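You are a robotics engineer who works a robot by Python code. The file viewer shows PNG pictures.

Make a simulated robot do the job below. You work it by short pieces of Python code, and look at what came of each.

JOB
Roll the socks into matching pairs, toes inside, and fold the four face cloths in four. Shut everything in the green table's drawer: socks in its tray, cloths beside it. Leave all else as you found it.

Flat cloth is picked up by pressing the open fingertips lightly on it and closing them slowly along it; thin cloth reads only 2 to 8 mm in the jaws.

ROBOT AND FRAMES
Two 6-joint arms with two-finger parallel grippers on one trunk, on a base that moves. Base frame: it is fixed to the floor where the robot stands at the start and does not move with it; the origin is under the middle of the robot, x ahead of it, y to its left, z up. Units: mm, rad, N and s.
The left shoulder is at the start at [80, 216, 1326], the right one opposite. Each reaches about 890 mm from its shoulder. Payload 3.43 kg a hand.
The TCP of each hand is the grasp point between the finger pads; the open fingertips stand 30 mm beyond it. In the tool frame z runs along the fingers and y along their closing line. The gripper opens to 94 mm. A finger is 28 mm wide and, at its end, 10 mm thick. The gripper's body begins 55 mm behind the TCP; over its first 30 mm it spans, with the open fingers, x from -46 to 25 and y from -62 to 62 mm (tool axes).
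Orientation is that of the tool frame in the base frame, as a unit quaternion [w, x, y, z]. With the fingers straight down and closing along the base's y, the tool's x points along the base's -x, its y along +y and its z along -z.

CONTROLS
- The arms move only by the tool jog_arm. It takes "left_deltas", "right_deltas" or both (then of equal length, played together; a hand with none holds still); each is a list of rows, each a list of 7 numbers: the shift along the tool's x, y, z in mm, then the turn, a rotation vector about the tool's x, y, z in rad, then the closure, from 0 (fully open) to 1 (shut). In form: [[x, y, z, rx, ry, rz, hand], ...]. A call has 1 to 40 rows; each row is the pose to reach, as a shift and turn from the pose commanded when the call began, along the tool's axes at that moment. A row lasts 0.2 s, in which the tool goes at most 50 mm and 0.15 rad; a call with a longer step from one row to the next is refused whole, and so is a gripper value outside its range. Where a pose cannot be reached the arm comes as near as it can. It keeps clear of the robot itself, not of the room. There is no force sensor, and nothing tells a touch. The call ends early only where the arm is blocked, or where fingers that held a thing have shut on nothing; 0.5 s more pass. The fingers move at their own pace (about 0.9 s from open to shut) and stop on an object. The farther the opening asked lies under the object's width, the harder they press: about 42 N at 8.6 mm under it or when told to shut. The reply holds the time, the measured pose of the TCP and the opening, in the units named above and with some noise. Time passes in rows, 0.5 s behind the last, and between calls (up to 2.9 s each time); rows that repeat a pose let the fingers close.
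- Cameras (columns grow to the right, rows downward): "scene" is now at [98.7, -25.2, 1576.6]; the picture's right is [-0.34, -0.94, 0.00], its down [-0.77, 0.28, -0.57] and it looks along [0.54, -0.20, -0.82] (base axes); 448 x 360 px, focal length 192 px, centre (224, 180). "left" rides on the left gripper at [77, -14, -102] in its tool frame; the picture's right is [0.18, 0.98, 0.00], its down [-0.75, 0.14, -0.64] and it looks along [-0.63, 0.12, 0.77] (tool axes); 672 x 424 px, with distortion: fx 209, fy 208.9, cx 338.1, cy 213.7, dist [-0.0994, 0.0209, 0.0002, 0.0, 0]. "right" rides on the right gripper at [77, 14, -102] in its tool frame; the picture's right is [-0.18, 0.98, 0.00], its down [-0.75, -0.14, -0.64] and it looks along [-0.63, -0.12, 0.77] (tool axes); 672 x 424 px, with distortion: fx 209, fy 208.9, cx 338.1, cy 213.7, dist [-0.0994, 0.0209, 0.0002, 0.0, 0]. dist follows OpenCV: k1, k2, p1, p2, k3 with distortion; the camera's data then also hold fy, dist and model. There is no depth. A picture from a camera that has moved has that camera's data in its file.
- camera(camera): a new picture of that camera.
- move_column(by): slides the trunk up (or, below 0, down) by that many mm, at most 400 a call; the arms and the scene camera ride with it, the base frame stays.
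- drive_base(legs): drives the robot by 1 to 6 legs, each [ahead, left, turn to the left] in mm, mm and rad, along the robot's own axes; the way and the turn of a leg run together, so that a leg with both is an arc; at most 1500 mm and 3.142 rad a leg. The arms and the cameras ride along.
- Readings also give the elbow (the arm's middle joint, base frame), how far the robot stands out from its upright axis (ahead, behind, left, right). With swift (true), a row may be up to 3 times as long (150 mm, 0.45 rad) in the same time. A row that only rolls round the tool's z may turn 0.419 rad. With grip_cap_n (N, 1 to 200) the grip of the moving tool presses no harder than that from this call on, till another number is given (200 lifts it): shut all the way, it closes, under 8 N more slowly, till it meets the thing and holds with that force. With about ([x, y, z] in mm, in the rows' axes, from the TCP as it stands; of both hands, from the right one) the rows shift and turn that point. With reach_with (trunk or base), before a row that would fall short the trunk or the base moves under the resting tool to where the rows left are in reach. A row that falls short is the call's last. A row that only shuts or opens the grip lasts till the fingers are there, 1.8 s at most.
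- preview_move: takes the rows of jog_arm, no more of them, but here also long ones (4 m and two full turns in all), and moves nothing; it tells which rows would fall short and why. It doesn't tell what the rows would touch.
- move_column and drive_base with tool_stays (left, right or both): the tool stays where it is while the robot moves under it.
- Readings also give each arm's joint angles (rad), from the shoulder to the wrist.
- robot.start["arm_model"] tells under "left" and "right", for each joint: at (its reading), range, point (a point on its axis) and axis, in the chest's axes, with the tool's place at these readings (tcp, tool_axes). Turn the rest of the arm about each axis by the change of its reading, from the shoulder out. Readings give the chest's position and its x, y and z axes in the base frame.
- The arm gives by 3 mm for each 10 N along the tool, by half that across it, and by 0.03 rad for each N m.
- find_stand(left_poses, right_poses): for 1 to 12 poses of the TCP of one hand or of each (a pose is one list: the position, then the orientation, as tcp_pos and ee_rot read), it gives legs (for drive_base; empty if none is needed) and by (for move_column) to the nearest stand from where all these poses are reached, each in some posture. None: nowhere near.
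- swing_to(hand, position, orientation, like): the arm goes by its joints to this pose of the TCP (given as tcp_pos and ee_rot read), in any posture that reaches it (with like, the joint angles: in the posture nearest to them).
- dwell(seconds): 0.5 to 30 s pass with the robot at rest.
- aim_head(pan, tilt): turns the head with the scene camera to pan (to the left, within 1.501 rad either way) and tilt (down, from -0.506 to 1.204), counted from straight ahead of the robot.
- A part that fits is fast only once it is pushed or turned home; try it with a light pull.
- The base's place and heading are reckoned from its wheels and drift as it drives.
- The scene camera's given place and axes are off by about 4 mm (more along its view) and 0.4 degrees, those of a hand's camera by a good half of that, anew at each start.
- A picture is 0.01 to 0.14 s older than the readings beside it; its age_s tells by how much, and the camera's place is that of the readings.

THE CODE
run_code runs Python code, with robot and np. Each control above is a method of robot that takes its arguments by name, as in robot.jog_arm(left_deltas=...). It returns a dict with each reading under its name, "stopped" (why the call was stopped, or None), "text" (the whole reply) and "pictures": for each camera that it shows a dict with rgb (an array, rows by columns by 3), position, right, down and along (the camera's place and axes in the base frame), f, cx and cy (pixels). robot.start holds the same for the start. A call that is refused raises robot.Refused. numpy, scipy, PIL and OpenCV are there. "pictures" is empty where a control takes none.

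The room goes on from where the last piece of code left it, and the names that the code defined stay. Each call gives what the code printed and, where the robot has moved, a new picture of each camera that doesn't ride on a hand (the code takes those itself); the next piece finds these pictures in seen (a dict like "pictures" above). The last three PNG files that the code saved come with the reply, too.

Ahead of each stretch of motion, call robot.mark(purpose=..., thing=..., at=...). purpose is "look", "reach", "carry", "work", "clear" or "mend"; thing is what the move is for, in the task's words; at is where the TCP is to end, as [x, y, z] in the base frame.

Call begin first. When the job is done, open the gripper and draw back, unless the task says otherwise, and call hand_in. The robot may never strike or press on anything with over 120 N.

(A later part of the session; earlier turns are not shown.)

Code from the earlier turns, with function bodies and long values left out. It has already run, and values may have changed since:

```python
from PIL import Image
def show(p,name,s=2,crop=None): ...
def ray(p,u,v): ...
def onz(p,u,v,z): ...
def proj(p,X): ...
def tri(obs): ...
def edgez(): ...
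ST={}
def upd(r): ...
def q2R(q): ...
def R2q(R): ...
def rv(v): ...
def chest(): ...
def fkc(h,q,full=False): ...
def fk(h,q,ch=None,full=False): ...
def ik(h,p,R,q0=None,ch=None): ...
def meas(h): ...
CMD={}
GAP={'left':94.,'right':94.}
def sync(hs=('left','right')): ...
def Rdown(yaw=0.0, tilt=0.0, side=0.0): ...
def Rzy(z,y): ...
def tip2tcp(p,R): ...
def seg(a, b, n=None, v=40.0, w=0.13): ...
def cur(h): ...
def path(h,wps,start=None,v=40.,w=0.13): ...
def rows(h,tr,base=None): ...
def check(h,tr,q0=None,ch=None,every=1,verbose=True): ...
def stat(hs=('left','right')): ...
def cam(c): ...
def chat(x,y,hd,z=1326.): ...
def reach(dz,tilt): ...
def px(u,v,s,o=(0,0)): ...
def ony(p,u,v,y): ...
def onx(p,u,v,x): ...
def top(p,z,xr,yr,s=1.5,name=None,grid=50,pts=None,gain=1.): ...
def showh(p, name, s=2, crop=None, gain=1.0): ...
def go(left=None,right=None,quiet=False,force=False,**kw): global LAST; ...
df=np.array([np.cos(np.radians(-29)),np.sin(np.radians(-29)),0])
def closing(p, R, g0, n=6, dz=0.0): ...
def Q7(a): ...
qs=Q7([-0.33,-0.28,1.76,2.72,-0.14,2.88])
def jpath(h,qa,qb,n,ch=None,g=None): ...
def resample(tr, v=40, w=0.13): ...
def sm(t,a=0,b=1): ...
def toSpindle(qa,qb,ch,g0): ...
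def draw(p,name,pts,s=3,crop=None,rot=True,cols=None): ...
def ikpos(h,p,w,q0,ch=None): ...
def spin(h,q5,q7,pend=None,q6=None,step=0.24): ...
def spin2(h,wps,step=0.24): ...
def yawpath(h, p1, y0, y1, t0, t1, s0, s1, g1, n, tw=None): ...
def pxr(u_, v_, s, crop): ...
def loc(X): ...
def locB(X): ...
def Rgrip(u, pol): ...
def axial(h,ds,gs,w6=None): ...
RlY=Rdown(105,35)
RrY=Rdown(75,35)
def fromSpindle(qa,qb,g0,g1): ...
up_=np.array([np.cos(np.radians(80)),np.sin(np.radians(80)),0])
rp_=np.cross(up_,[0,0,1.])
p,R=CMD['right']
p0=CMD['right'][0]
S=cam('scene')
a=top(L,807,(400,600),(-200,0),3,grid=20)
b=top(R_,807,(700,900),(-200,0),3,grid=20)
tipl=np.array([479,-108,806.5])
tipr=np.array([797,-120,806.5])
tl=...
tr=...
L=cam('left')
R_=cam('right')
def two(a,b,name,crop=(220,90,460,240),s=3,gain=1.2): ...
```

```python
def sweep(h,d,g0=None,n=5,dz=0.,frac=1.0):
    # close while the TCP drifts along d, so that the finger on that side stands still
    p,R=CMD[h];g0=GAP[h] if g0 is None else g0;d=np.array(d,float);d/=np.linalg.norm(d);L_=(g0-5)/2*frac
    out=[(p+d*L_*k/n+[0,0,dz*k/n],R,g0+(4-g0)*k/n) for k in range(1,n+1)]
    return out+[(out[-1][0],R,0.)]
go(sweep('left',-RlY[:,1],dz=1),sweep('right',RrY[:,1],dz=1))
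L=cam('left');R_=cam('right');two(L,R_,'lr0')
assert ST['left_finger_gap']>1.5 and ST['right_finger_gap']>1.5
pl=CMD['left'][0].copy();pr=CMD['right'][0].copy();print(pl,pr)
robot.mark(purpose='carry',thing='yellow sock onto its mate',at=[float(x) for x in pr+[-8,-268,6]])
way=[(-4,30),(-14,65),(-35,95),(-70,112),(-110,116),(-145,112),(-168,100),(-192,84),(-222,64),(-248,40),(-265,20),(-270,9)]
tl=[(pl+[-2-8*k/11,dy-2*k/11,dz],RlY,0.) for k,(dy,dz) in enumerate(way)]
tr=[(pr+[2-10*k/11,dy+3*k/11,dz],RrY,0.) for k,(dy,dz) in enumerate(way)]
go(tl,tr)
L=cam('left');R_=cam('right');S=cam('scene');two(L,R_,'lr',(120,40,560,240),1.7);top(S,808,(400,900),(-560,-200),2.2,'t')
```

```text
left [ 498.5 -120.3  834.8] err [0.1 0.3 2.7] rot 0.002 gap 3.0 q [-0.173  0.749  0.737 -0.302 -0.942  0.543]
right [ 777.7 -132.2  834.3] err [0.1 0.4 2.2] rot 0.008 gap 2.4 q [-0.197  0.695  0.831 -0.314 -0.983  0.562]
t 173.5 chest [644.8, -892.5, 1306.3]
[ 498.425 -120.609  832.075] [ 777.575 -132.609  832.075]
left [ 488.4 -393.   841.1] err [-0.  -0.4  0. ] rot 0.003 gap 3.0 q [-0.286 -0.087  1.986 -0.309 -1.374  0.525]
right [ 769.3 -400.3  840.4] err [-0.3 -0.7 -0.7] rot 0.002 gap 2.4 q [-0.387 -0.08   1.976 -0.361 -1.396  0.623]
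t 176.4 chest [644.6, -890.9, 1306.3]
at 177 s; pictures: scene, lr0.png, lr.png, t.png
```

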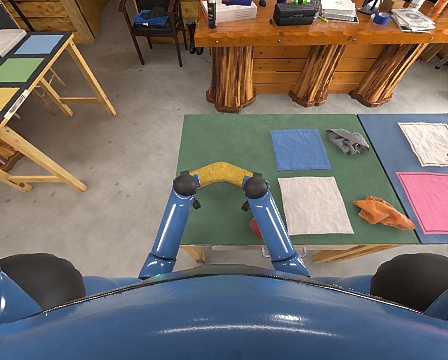

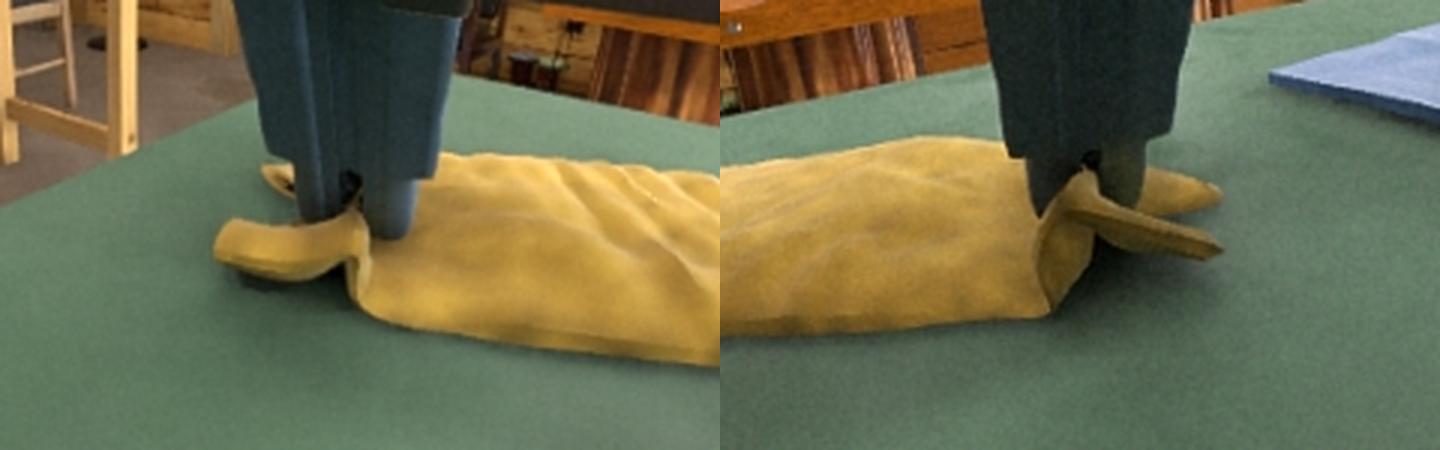

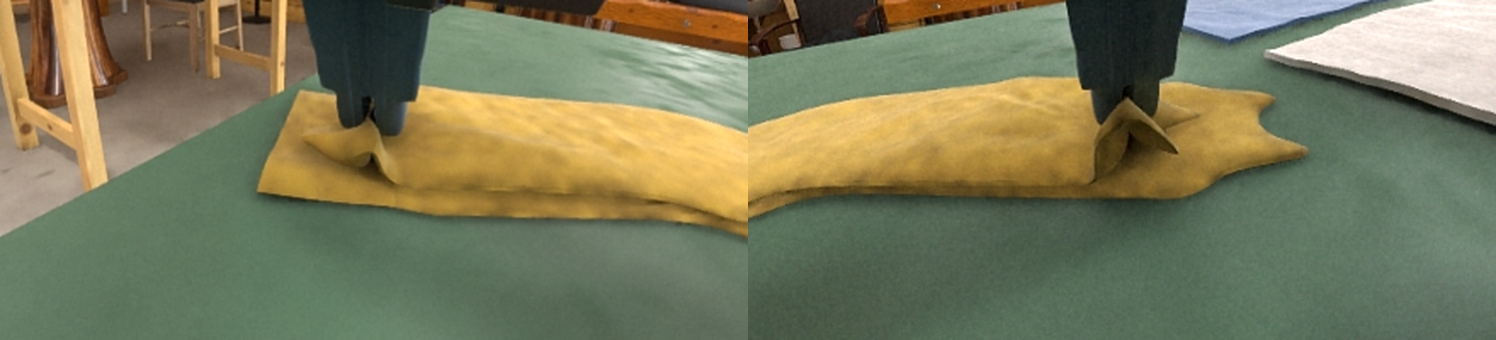

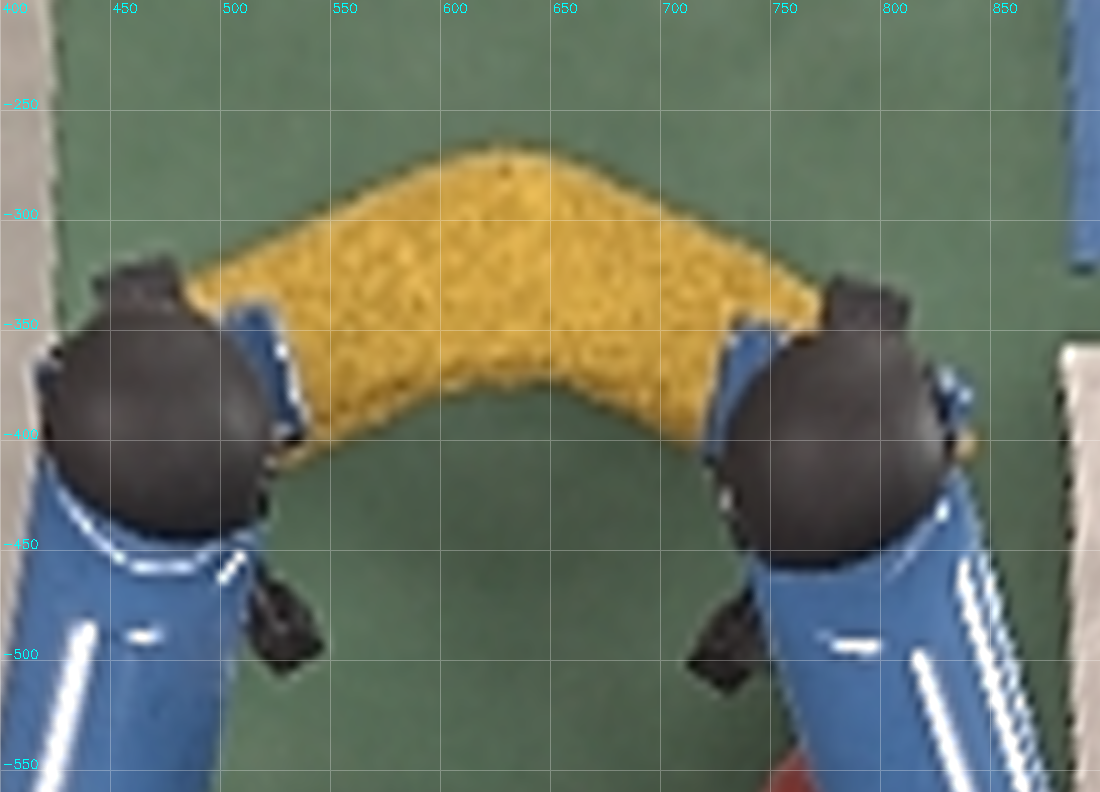

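```python
def unsweep(h,d,g1,n=4,dz=0.):
    p,R=CMD[h];d=np.array(d,float);d/=np.linalg.norm(d);L_=(g1-4)/2
    return [(p+d*L_*k/n+[0,0,dz*k/n],R,4+(g1-4)*k/n) for k in range(1,n+1)]
robot.mark(purpose='clear',thing='yellow sock',at=[800,-385,865])
pl=CMD['left'][0]+[0,-7,-4];pr=CMD['right'][0]+[0,-5,-4]
def rel(p,R,d,g1=38,n=4): return [(p,R,0.)]+[(p+d*(g1-4)/2*k/n,R,4+(g1-4)*k/n) for k in range(1,n+1)]
tl=rel(pl,RlY,RlY[:,1]);tr=rel(pr,RrY,-RrY[:,1])
tl+=path('left',[(tl[-1][0]+[-3,0,14],None,40,1),([450,-440,900],None,45,5)],start=tl[-1])
tr+=path('right',[(tr[-1][0]+[3,0,14],None,42,1),([803,-375,862],Rdown(61,0,2),56,5)],start=tr[-1])
go(tl,tr)
L=cam('left');R_=cam('right');two(L,R_,'lr',(120,0,560,240),1.7);top(R_,807,(680,900),(-500,-300),4,'t',grid=20)
```

```text
left [ 450.5 -440.1  899.8] err [ 0.5 -0.1 -0.2] rot 0.006 gap 44.7 q [-0.202 -0.188  2.276 -0.262 -1.531  0.394]
right [ 802.5 -375.   861.5] err [-0.5  0.  -0.5] rot 0.007 gap 56.4 q [-0.117  0.271  1.733  0.031 -1.988  0.641]
t 179.8 chest [644.7, -890.9, 1306.2]
at 180 s; pictures: scene, lr.png, t.png
```

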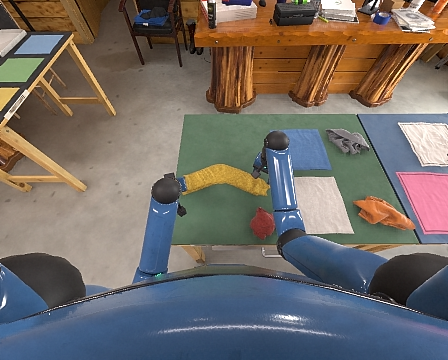

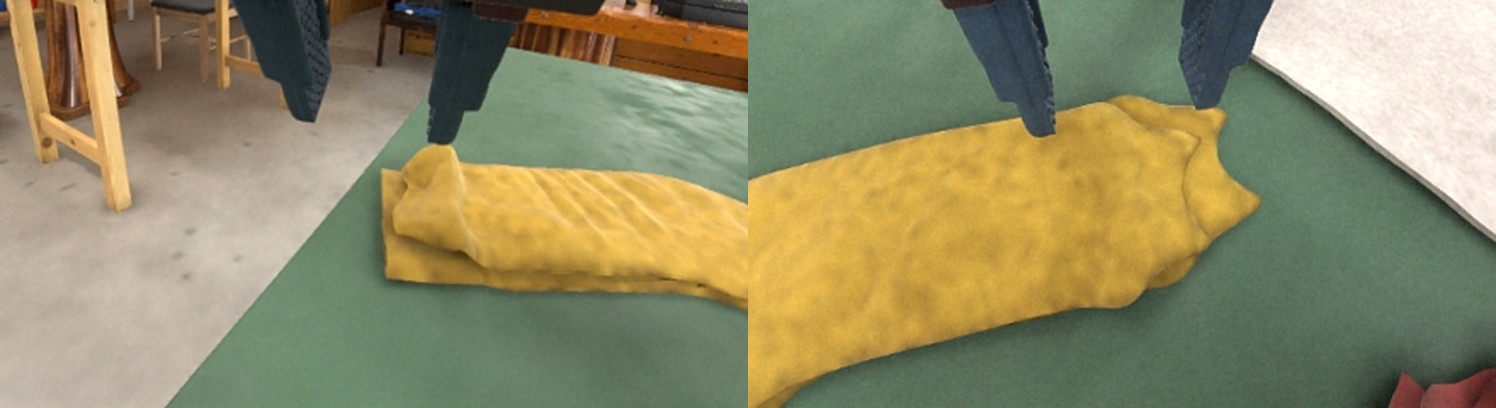

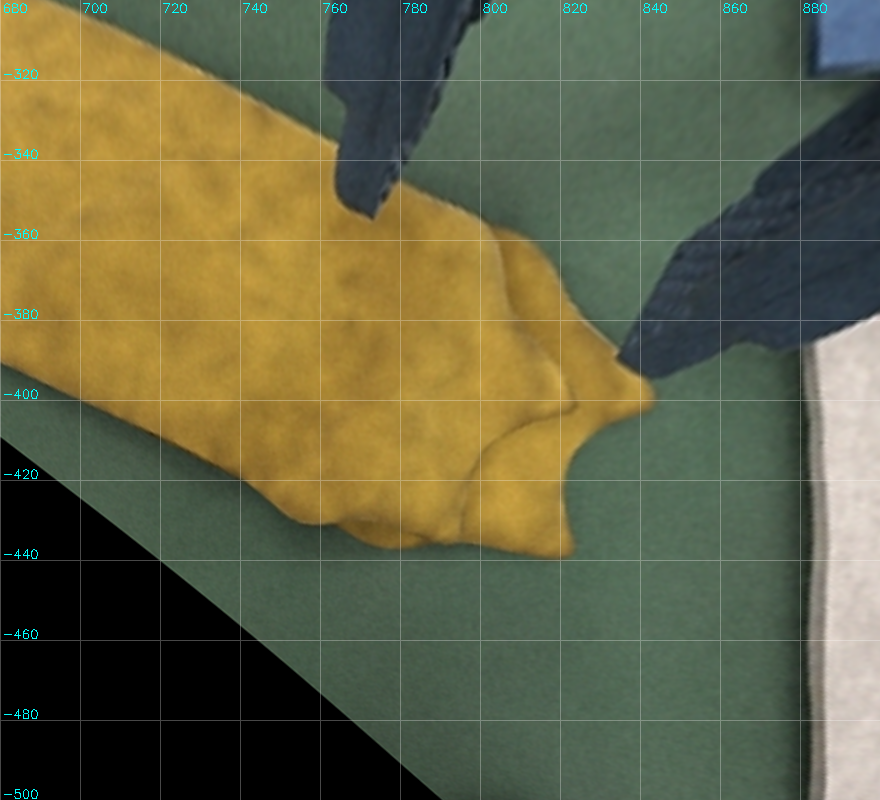

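```python
robot.mark(purpose='reach',thing='toes of both yellow socks',at=[790,-370,831])
Rp=Rdown(61,0,2.0)
tr=path('right',[([790,-370.5,844],Rp,56,1),([790,-370.5,831],Rp,56,3)]);go(right=tr)
go(right=sweep('right',-df,n=7,frac=0.8))
R_=cam('right');showh(R_,'r',4,(200,20,480,240),1.2)
```

```text
right [ 789.4 -369.9  833.8] err [-0.6  0.6  2.8] rot 0.004 gap 56.4 q [-0.145  0.269  1.644  0.028 -1.897  0.663]
t 180.9 chest [644.2, -891.7, 1306.4]
right [ 771.2 -360.2  833.5] err [-1.   0.4  2.5] rot 0.005 gap 6.3 q [-0.18   0.3    1.599  0.031 -1.874  0.696]
t 187.9 chest [644.3, -891.9, 1306.2]
at 188 s; pictures: scene, r.png
```

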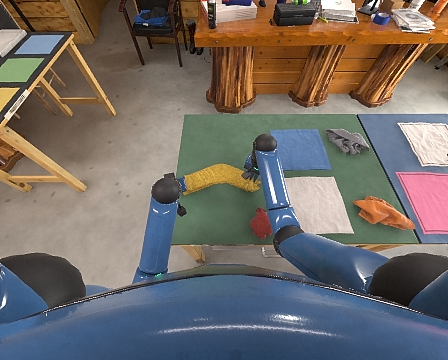

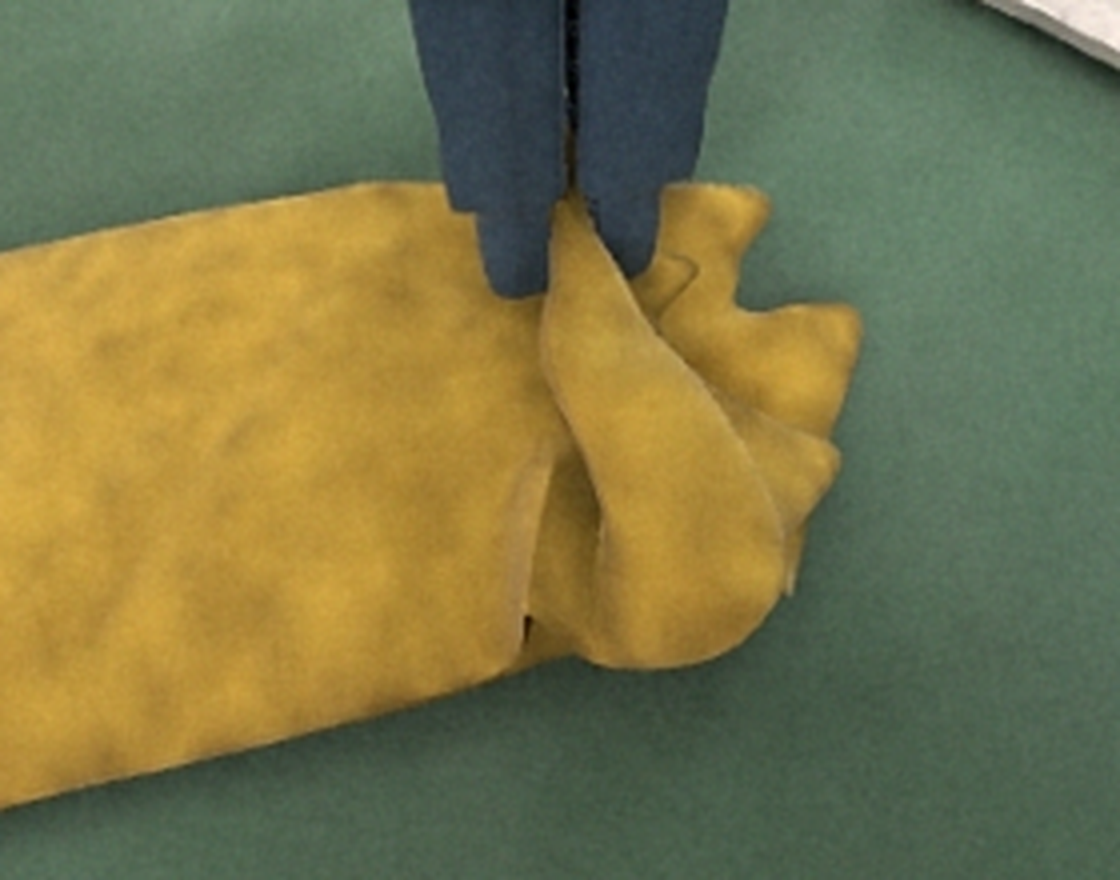

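```python
c0,C0=chest();chU=(c0+[0,0,199],C0)
qB=ikpos('left',np.array([598,-388,1110.]),[2.72,-.18,2.87],qs,chU);pB,RB=fk('left',qB,chU);u=RB[:,2].copy()
uh=np.array([u[0],u[1],0]);uh/=np.linalg.norm(uh);hd=np.degrees(np.arctan2(u[1],u[0]));rgt=np.cross(uh,[0,0,1.])
RA=np.stack([-u,np.cross(RB[:,0],-u),RB[:,0]],1);pA=pB+u*48+RB[:,0]*(11-30)
robot.mark(purpose='carry',thing='yellow pair, hung by the toes for rolling',at=[float(x) for x in pA])
r=upd(robot.move_column(by=199));sync();stat()
qpre=ikpos('left',pB-u*85+rgt*8,[2.72,-.2,2.87],qB)
tl=resample(toSpindle(np.array(ST['left_joint angles']),qpre,None,GAP['left']),45,0.27)
print(np.array([t[0] for t in tl]).round()[::2],pA)
tr=path('right',[(pA,RA,0,len(tl))])
go(tl,tr,swift=True)
L=cam('left');R_=cam('right');S=cam('scene')
g=[np.array([pB+u*t-RB[:,0]*d for t in range(-50,31,10)]) for d in (-14,14)]
draw(R_,'r',g,4,(150,0,430,240));draw(L,'l',g,5,(230,0,430,220));draw(S,'s',g,14,(180,145,255,215),False)
```

```text
left [ 450.2 -440.1 1097.6] err [0. 0. 0.] rot 0.000 gap 44.7 q [-0.201 -0.188  2.271 -0.262 -1.527  0.394]
right [ 771.9 -361.2 1028.5] err [0. 0. 0.] rot 0.000 gap 6.3 q [-0.182  0.293  1.595  0.028 -1.866  0.696]
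t 190.8 chest [644.6, -891.2, 1505.3]
[[ 465. -427. 1076.]
 [ 497. -428. 1046.]
 [ 526. -449. 1031.]
 [ 547. -465. 1026.]
 [ 561. -475. 1027.]
 [ 575. -479. 1034.]
 [ 585. -482. 1044.]
 [ 591. -482. 1058.]
 [ 591. -480. 1074.]
 [ 585. -475. 1090.]
 [ 571. -468. 1101.]] [ 628.    -350.723 1129.377]
left [ 570.7 -468.1 1103. ] err [-0.1  0.4  1.6] rot 0.006 gap 93.9 q [-0.353 -0.506  1.948  2.752 -0.195  2.843]
right [ 627.9 -349.5 1130.4] err [-0.1  1.2  1. ] rot 0.005 gap 6.3 q [-0.295  0.229  1.868  0.443 -1.545  0.798]
t 195.8 chest [644.5, -890.9, 1505.2]
at 197 s; pictures: scene, r.png, l.png, s.png
```

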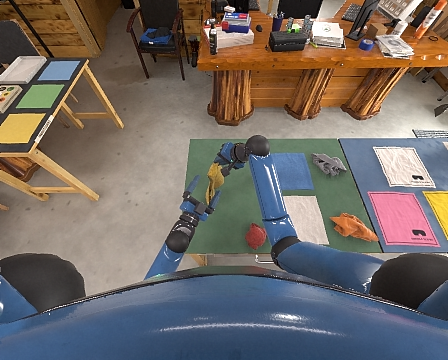

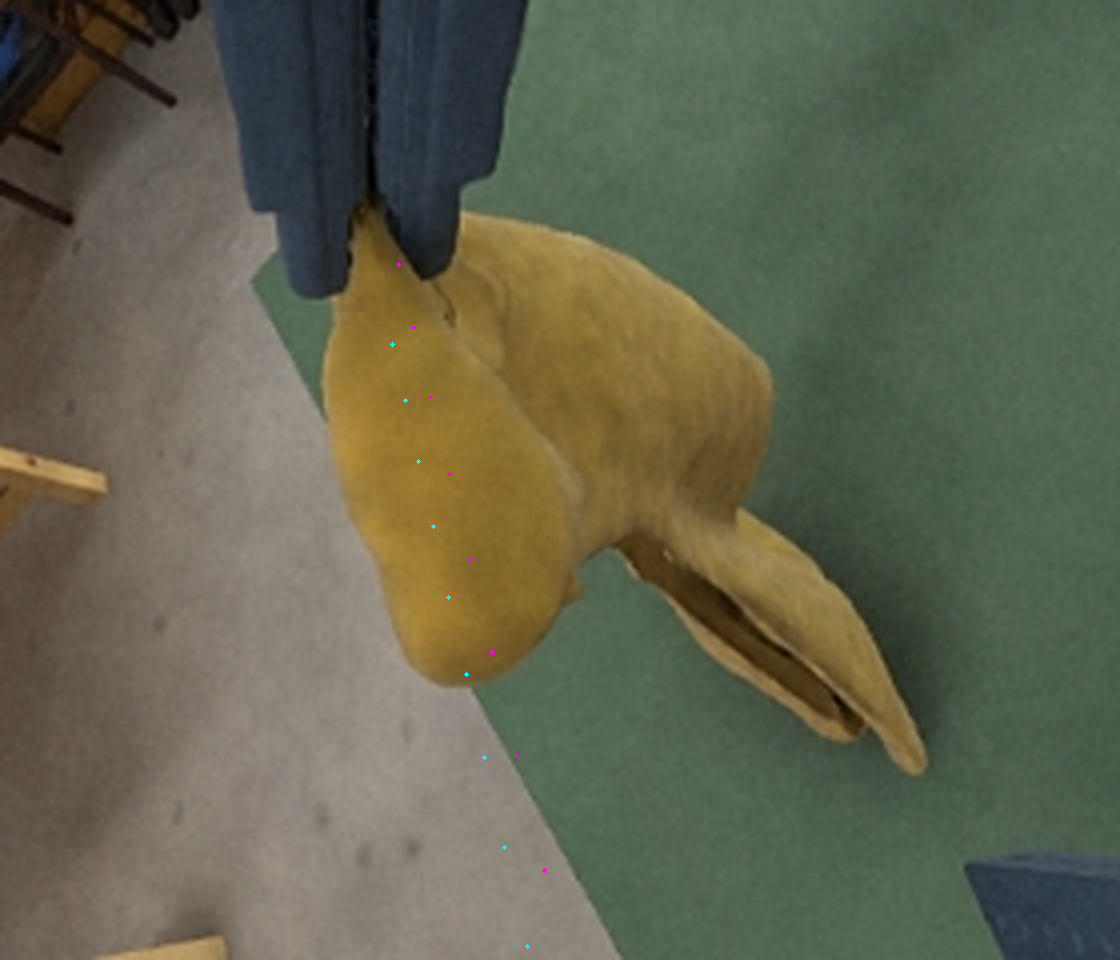

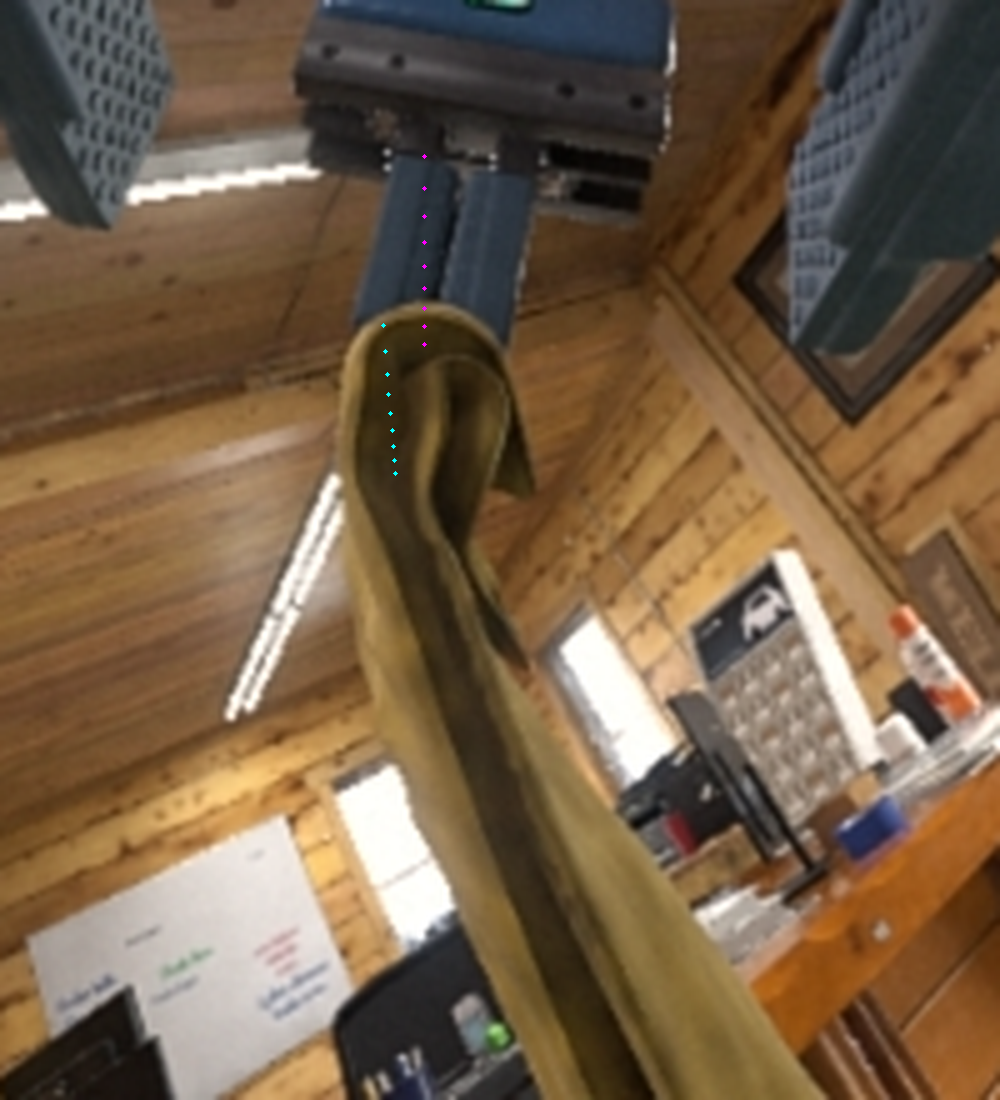

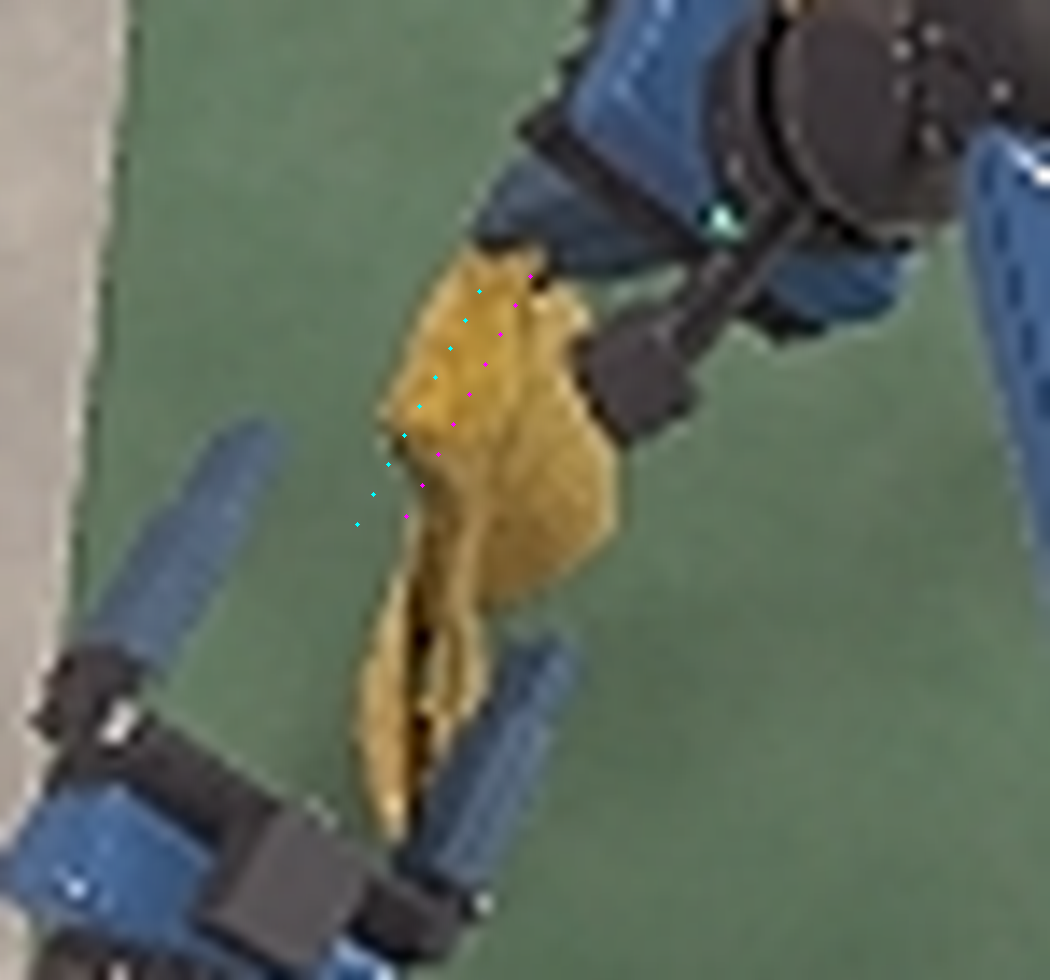

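```python
xB,yB=RB[:,0].copy(),RB[:,1].copy()
q0=np.array(ST['left_joint angles']);tl=[]
for p,g in [(pB-u*55+xB*4-yB*7,88),(pB-u*25+xB*9-yB*7,80),(pB-u*6+xB*9-yB*6,74),(pB+xB*9-yB*5,66),(pB+xB*9-yB*1.5,30),(pB+xB*9-yB*1.5,0)]:
    q0=ikpos('left',p,[2.72,-.18,2.87],q0);tl.append((*fk('left',q0),g))
robot.mark(purpose='reach',thing='toes of the yellow pair, crosswise',at=[float(x) for x in tl[-1][0]])
go(left=tl)
L=cam('left');R_=cam('right');two(L,R_,'lr',(200,0,480,240),2.6,1.3);stat()
```

```text
left [ 594.2 -385.  1104. ] err [0.1 0.4 1.8] rot 0.009 gap 9.6 q [-0.344 -0.271  1.772  2.758 -0.164  2.833]
t 199.3 chest [644.7, -890.7, 1505.2]
left [ 594.2 -385.  1104. ] err [0.1 0.4 1.8] rot 0.009 gap 9.6 q [-0.344 -0.271  1.772  2.758 -0.164  2.833]
right [ 628.4 -349.3 1130.1] err [0.4 1.4 0.7] rot 0.005 gap 6.3 q [-0.293  0.229  1.868  0.443 -1.545  0.798]
t 199.3 chest [644.7, -890.7, 1505.2]
at 201 s; pictures: scene, lr.png
```

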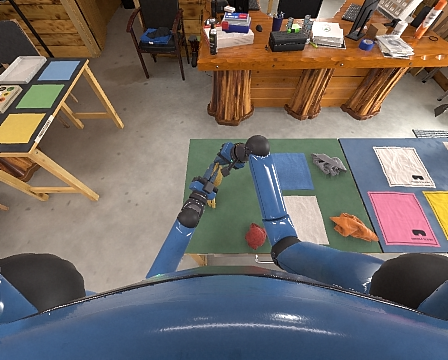

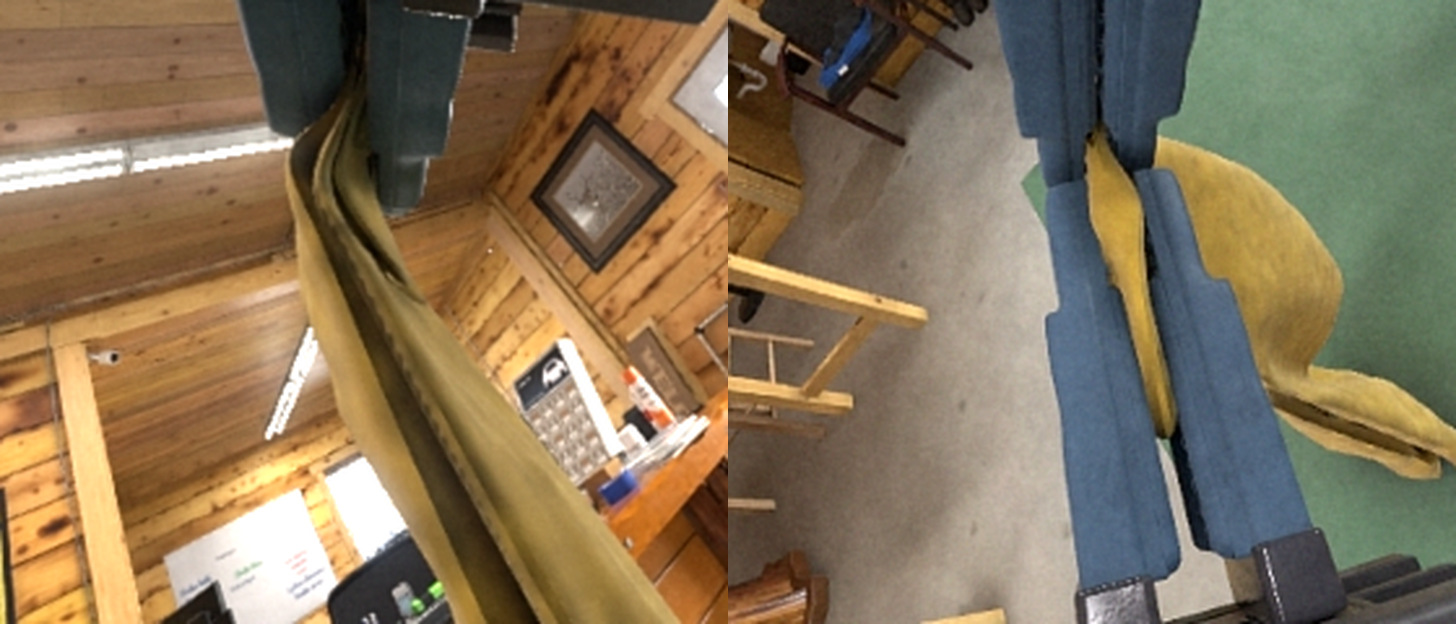

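```python
pB,RB=CMD['left'];u=RB[:,2].copy();uh=np.array([u[0],u[1],0]);uh/=np.linalg.norm(uh);hd=np.degrees(np.arctan2(u[1],u[0]));rgt=np.cross(uh,[0,0,1.])
pV=pB+uh*92+rgt*100+[0,0,60]
robot.mark(purpose='clear',thing='toes of the yellow pair',at=[float(x) for x in pV])
p,R=CMD['right']
tr=path('right',[(p-R[:,2]*3+u*2,None,28,1),(p-R[:,2]*22+u*8,None,40,2),(p-R[:,2]*55+u*22,None,60,1),(p-R[:,2]*85+u*32+rgt*15,Rdown(hd+5,0,42),70,1)])
go(right=tr)
robot.mark(purpose='work',thing='roll the yellow pair from the toes',at=[float(x) for x in pB+[0,0,-25]])
tr=yawpath('right',pV,hd+5,hd+185,0,0,42,45,94,16,tw=hd+5)
tl=spin2('left',[([0.9,-0.18,0.9],pB+[0,0,-10]),([0.0,-0.2,-0.1],pB+[0,0,-25])])
go(tl,tr,swift=True)
L=cam('left');R_=cam('right');S=cam('scene');showh(R_,'r',3,(200,0,480,260),1.3);show(S,'s',7,(165,130,275,230));showh(L,'l',1.6,None,1.3)
```

```text
right [ 701.8 -354.9 1198. ] err [0.4 0.8 0.9] rot 0.005 gap 70.2 q [-0.07   0.314  1.965  0.698 -1.862  0.749]
t 202.1 chest [644.6, -890.7, 1505.2]
pitch [4, 4, 3, 3, 2, 2, 1, 0, -1, -1, -2, -3, -4, -4, -5, -6, -7, -7, -8, -9, -9, -10, -10, -11] yaw [66, 66, 65, 65, 64, 64, 64, 64, 63, 63, 63, 63, 63, 64, 64, 64, 65, 65, 66, 66, 67, 67, 68, 69] [-0.371 -0.275  0.     1.863  0.    -0.2   -0.1  ]
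left [ 593.9 -384.5 1078.5] err [-0.2  0.9  1.3] rot 0.006 gap 9.3 q [-0.372 -0.274  1.866 -0.024 -0.202 -0.07 ]
right [ 722.  -340.2 1162.9] err [-0.5  0.8  0.7] rot 0.005 gap 92.1 q [-0.002  0.283  1.861  0.747 -1.761 -2.517]
t 207.9 chest [644.7, -890.8, 1505.2]
at 210 s; pictures: scene, r.png, s.png, l.png
```

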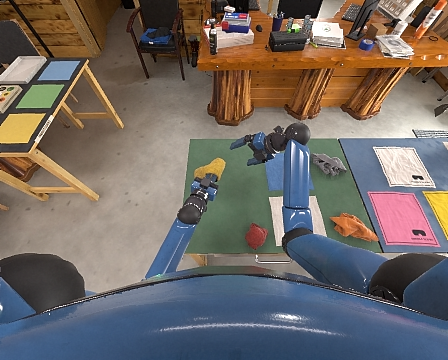

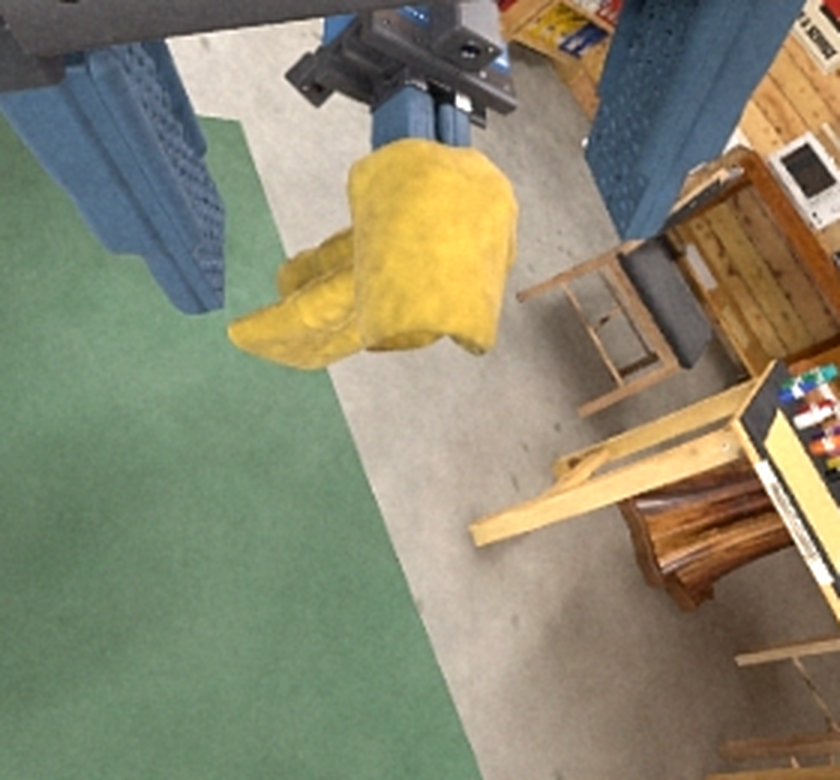

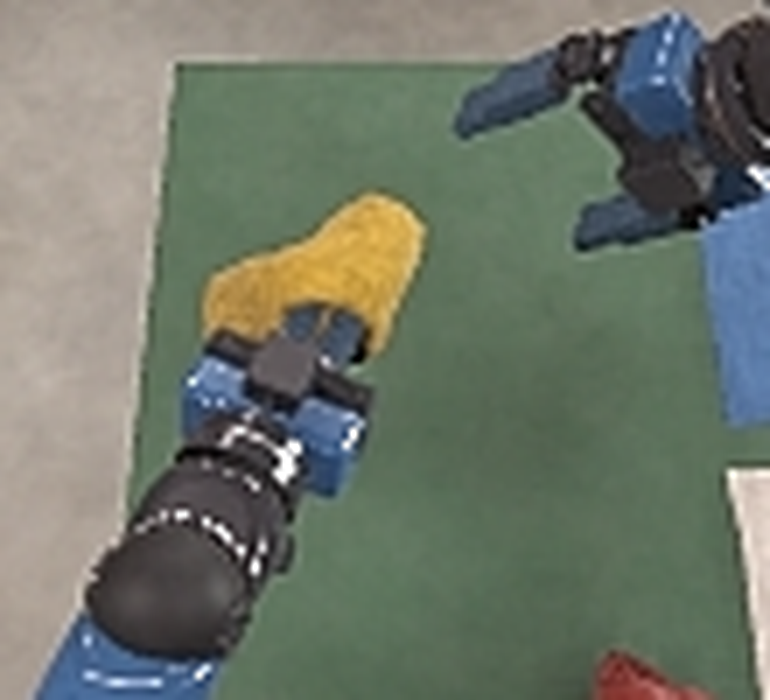

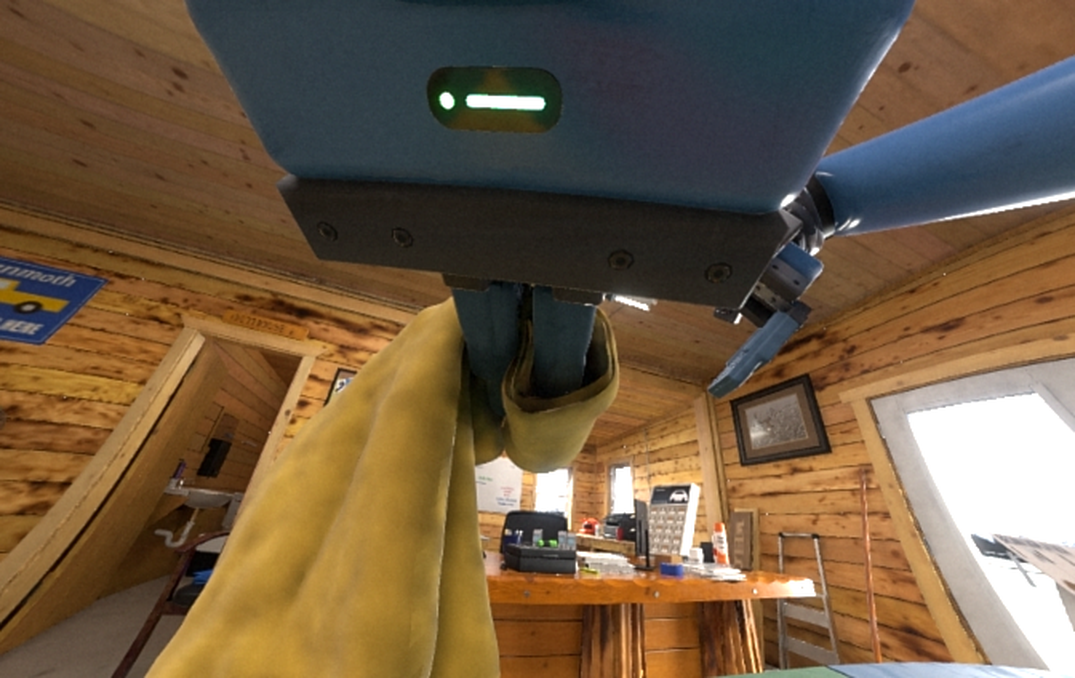

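```python
p=CMD['left'][0]
tl=spin2('left',[([0.0,-0.5,-0.2],p+[0,0,-18]),([0.0,-0.46,-1.3],p+[0,0,-18])])
go(left=tl,swift=True)
L=cam('left');R_=cam('right');S=cam('scene');showh(R_,'r',3,(200,0,480,260),1.3);show(S,'s',7,(165,130,275,230));showh(L,'l',1.6,None,1.3)
```

```text
pitch [-14, -17, -20, -23, -23, -22, -22, -22, -22] yaw [69, 69, 69, 69, 69, 69, 69, 69, 69] [-0.371 -0.249  0.     1.903  0.    -0.46  -1.3  ]
left [ 594.  -384.6 1061.1] err [-0.1  0.8  1.9] rot 0.004 gap 9.3 q [-0.368 -0.248  1.909  0.012 -0.468 -1.307]
t 213.0 chest [644.6, -890.9, 1505.2]
at 215 s; pictures: scene, r.png, s.png, l.png
```

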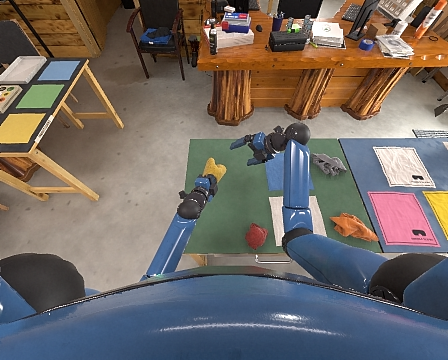

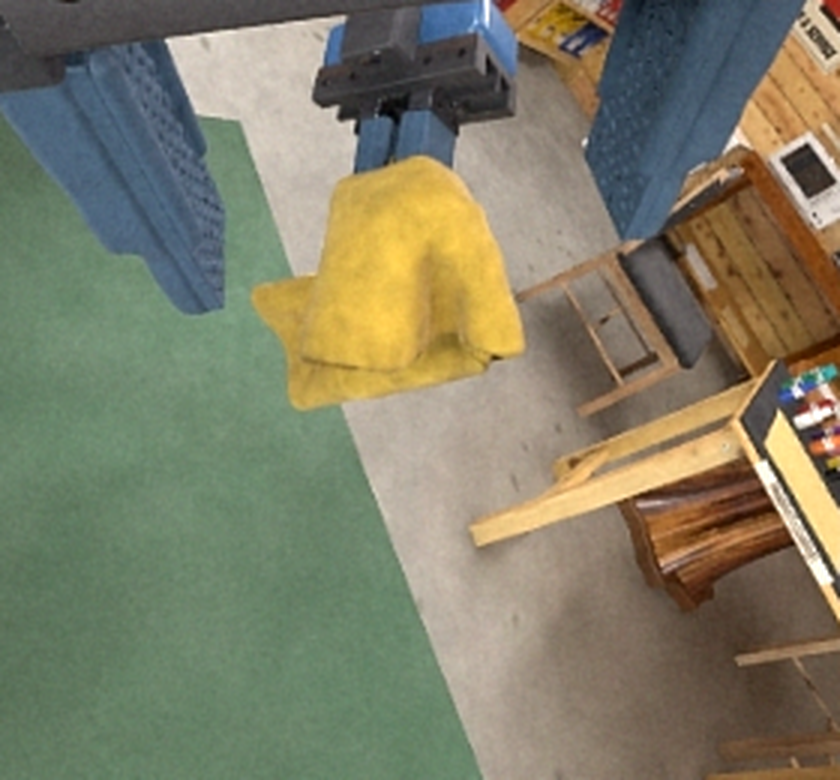

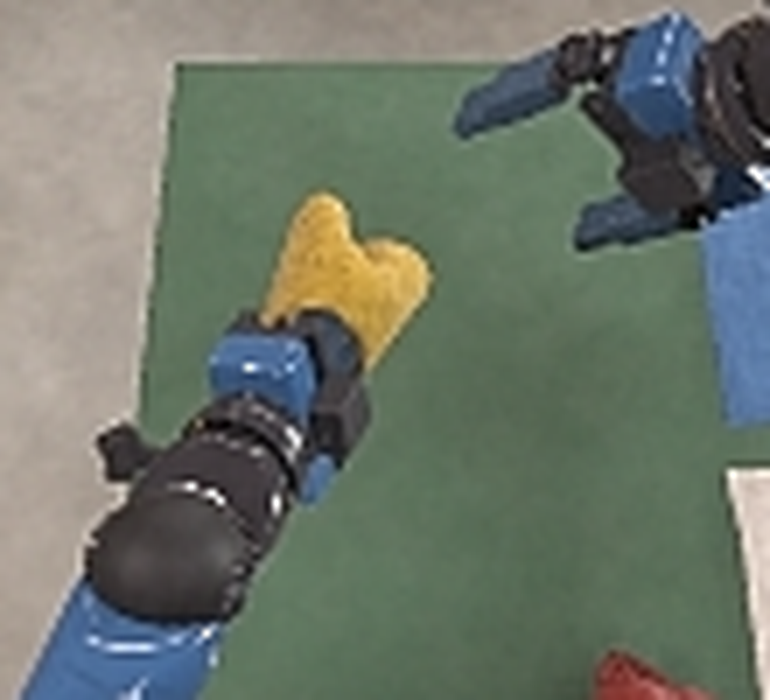

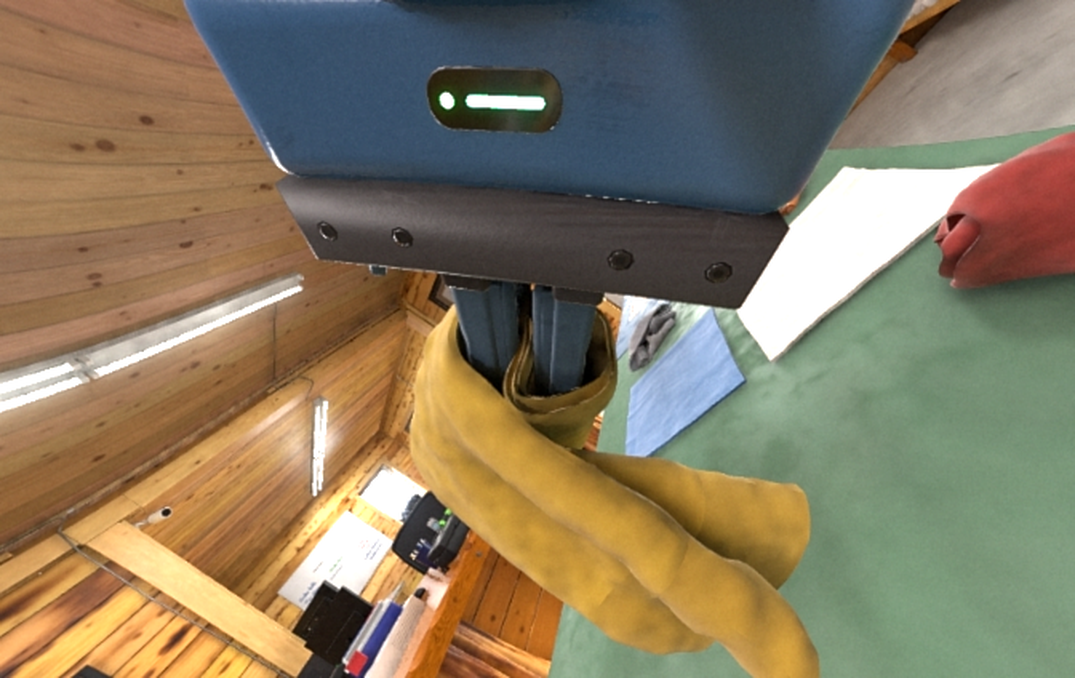

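```python
p=CMD['left'][0]
tl=spin2('left',[([-0.1,-0.16,-1.35],p+[0,0,50]),([-1.3,-0.18,-2.2],p+[0,0,38])])
go(left=tl,swift=True)
L=cam('left');R_=cam('right');S=cam('scene');showh(R_,'r',3,(200,0,480,260),1.3);show(S,'s',7,(165,130,275,230));showh(L,'l',1.6,None,1.3)
```

```text
pitch [-18, -14, -10, -6, -6, -6, -6, -5, -5, -5, -4, -4, -3] yaw [69, 69, 69, 69, 70, 71, 71, 72, 73, 73, 74, 74, 74] [-0.449 -0.277  0.     1.842 -1.3   -0.18  -2.2  ]
left [ 594.1 -385.  1099.2] err [-0.   0.4  2. ] rot 0.005 gap 9.3 q [-0.452 -0.278  1.85  -1.272 -0.192 -2.227]
t 221.5 chest [644.7, -890.8, 1505.2]
at 224 s; pictures: scene, r.png, s.png, l.png
```

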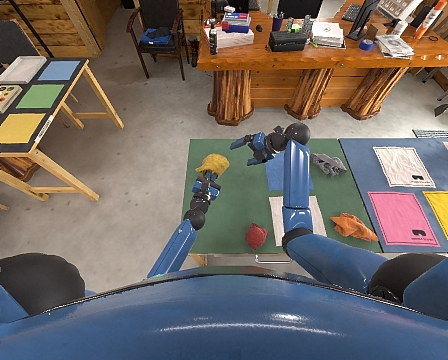

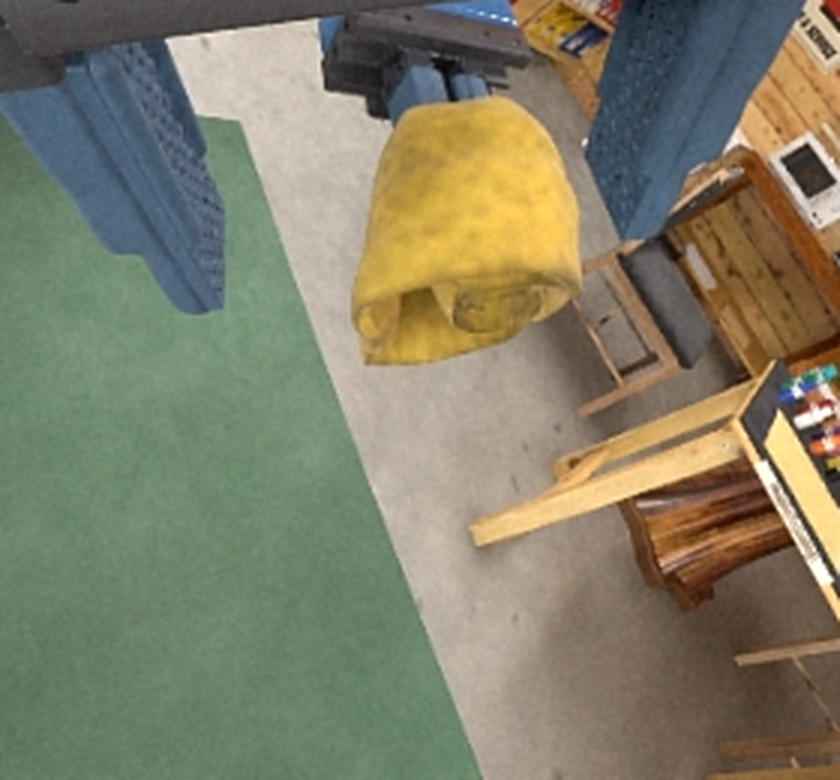

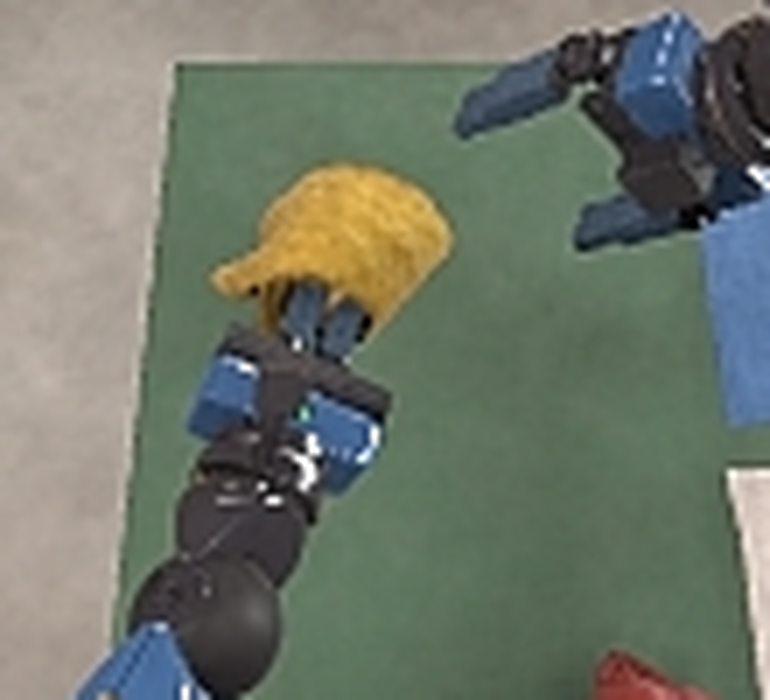

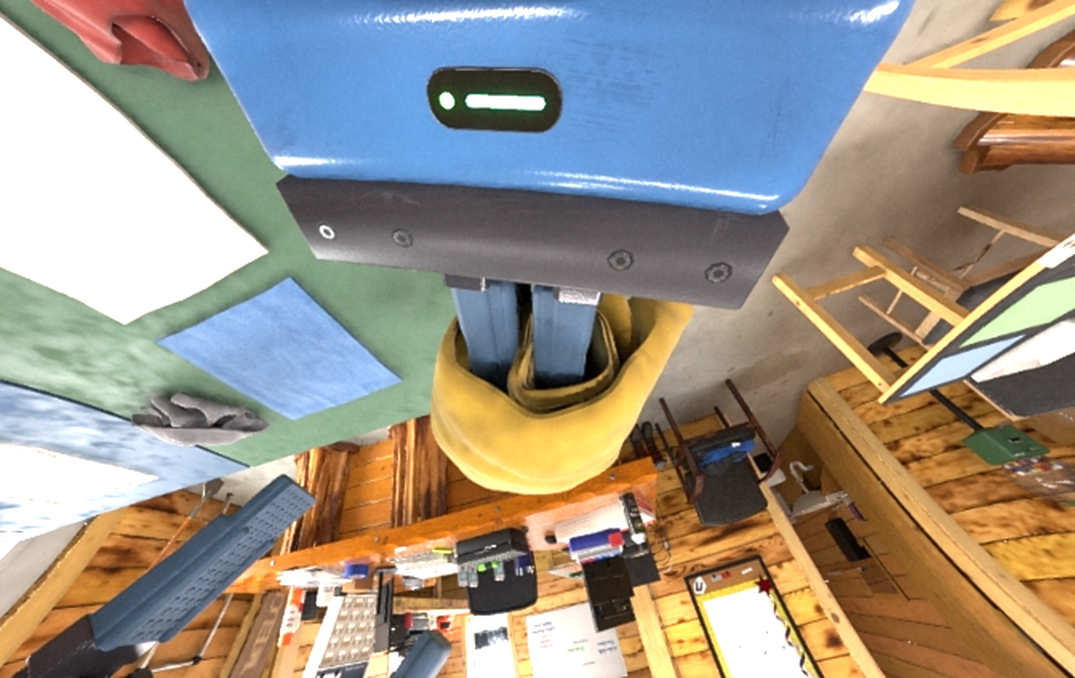

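```python
pB,RB=CMD['left'];u=RB[:,2].copy();uh=np.array([u[0],u[1],0]);uh/=np.linalg.norm(uh);hd=np.degrees(np.arctan2(u[1],u[0]));rgt=np.cross(uh,[0,0,1.])
um=np.array([np.cos(np.radians(74)),np.sin(np.radians(74)),0])
RG=Rgrip(um,64);pG=pB+um*24-rgt*1+[0,0,1.5]
robot.mark(purpose='reach',thing='outer turn of the yellow roll',at=[float(x) for x in pG])
tr=path('right',[(pG-RG[:,2]*95+um*15,RG,94,2),(pG-RG[:,2]*50,RG,94,2),(pG-RG[:,2]*2,RG,94,3)])
go(right=tr)
go(right=path('right',[(None,None,0,1)]),grip_cap_n=2)
L=cam('left');R_=cam('right');two(L,R_,'lr0',(200,40,480,280),2.6,1.3)
robot.mark(purpose='work',thing='tighten the yellow roll',at=[float(x) for x in pB])
go(left=spin2('left',[([-1.95,-0.18,-2.6],None)],step=0.14))
L=cam('left');R_=cam('right');two(L,R_,'lr',(200,40,480,280),2.6,1.3);stat()
```

```text
Traceback (most recent call last):
  File "code62", line 7, in <module>
    go(right=tr)
    ~~^^^^^^^^^^
  File "code19", line 15, in go
    r=upd(robot.jog_arm(**a,**kw));LAST=r
          ~~~~~~~~~~~~~^^^^^^^^^^
Refused: row 1 steps farther than a row can; nothing moved
at 225 s; pictures: scene
```

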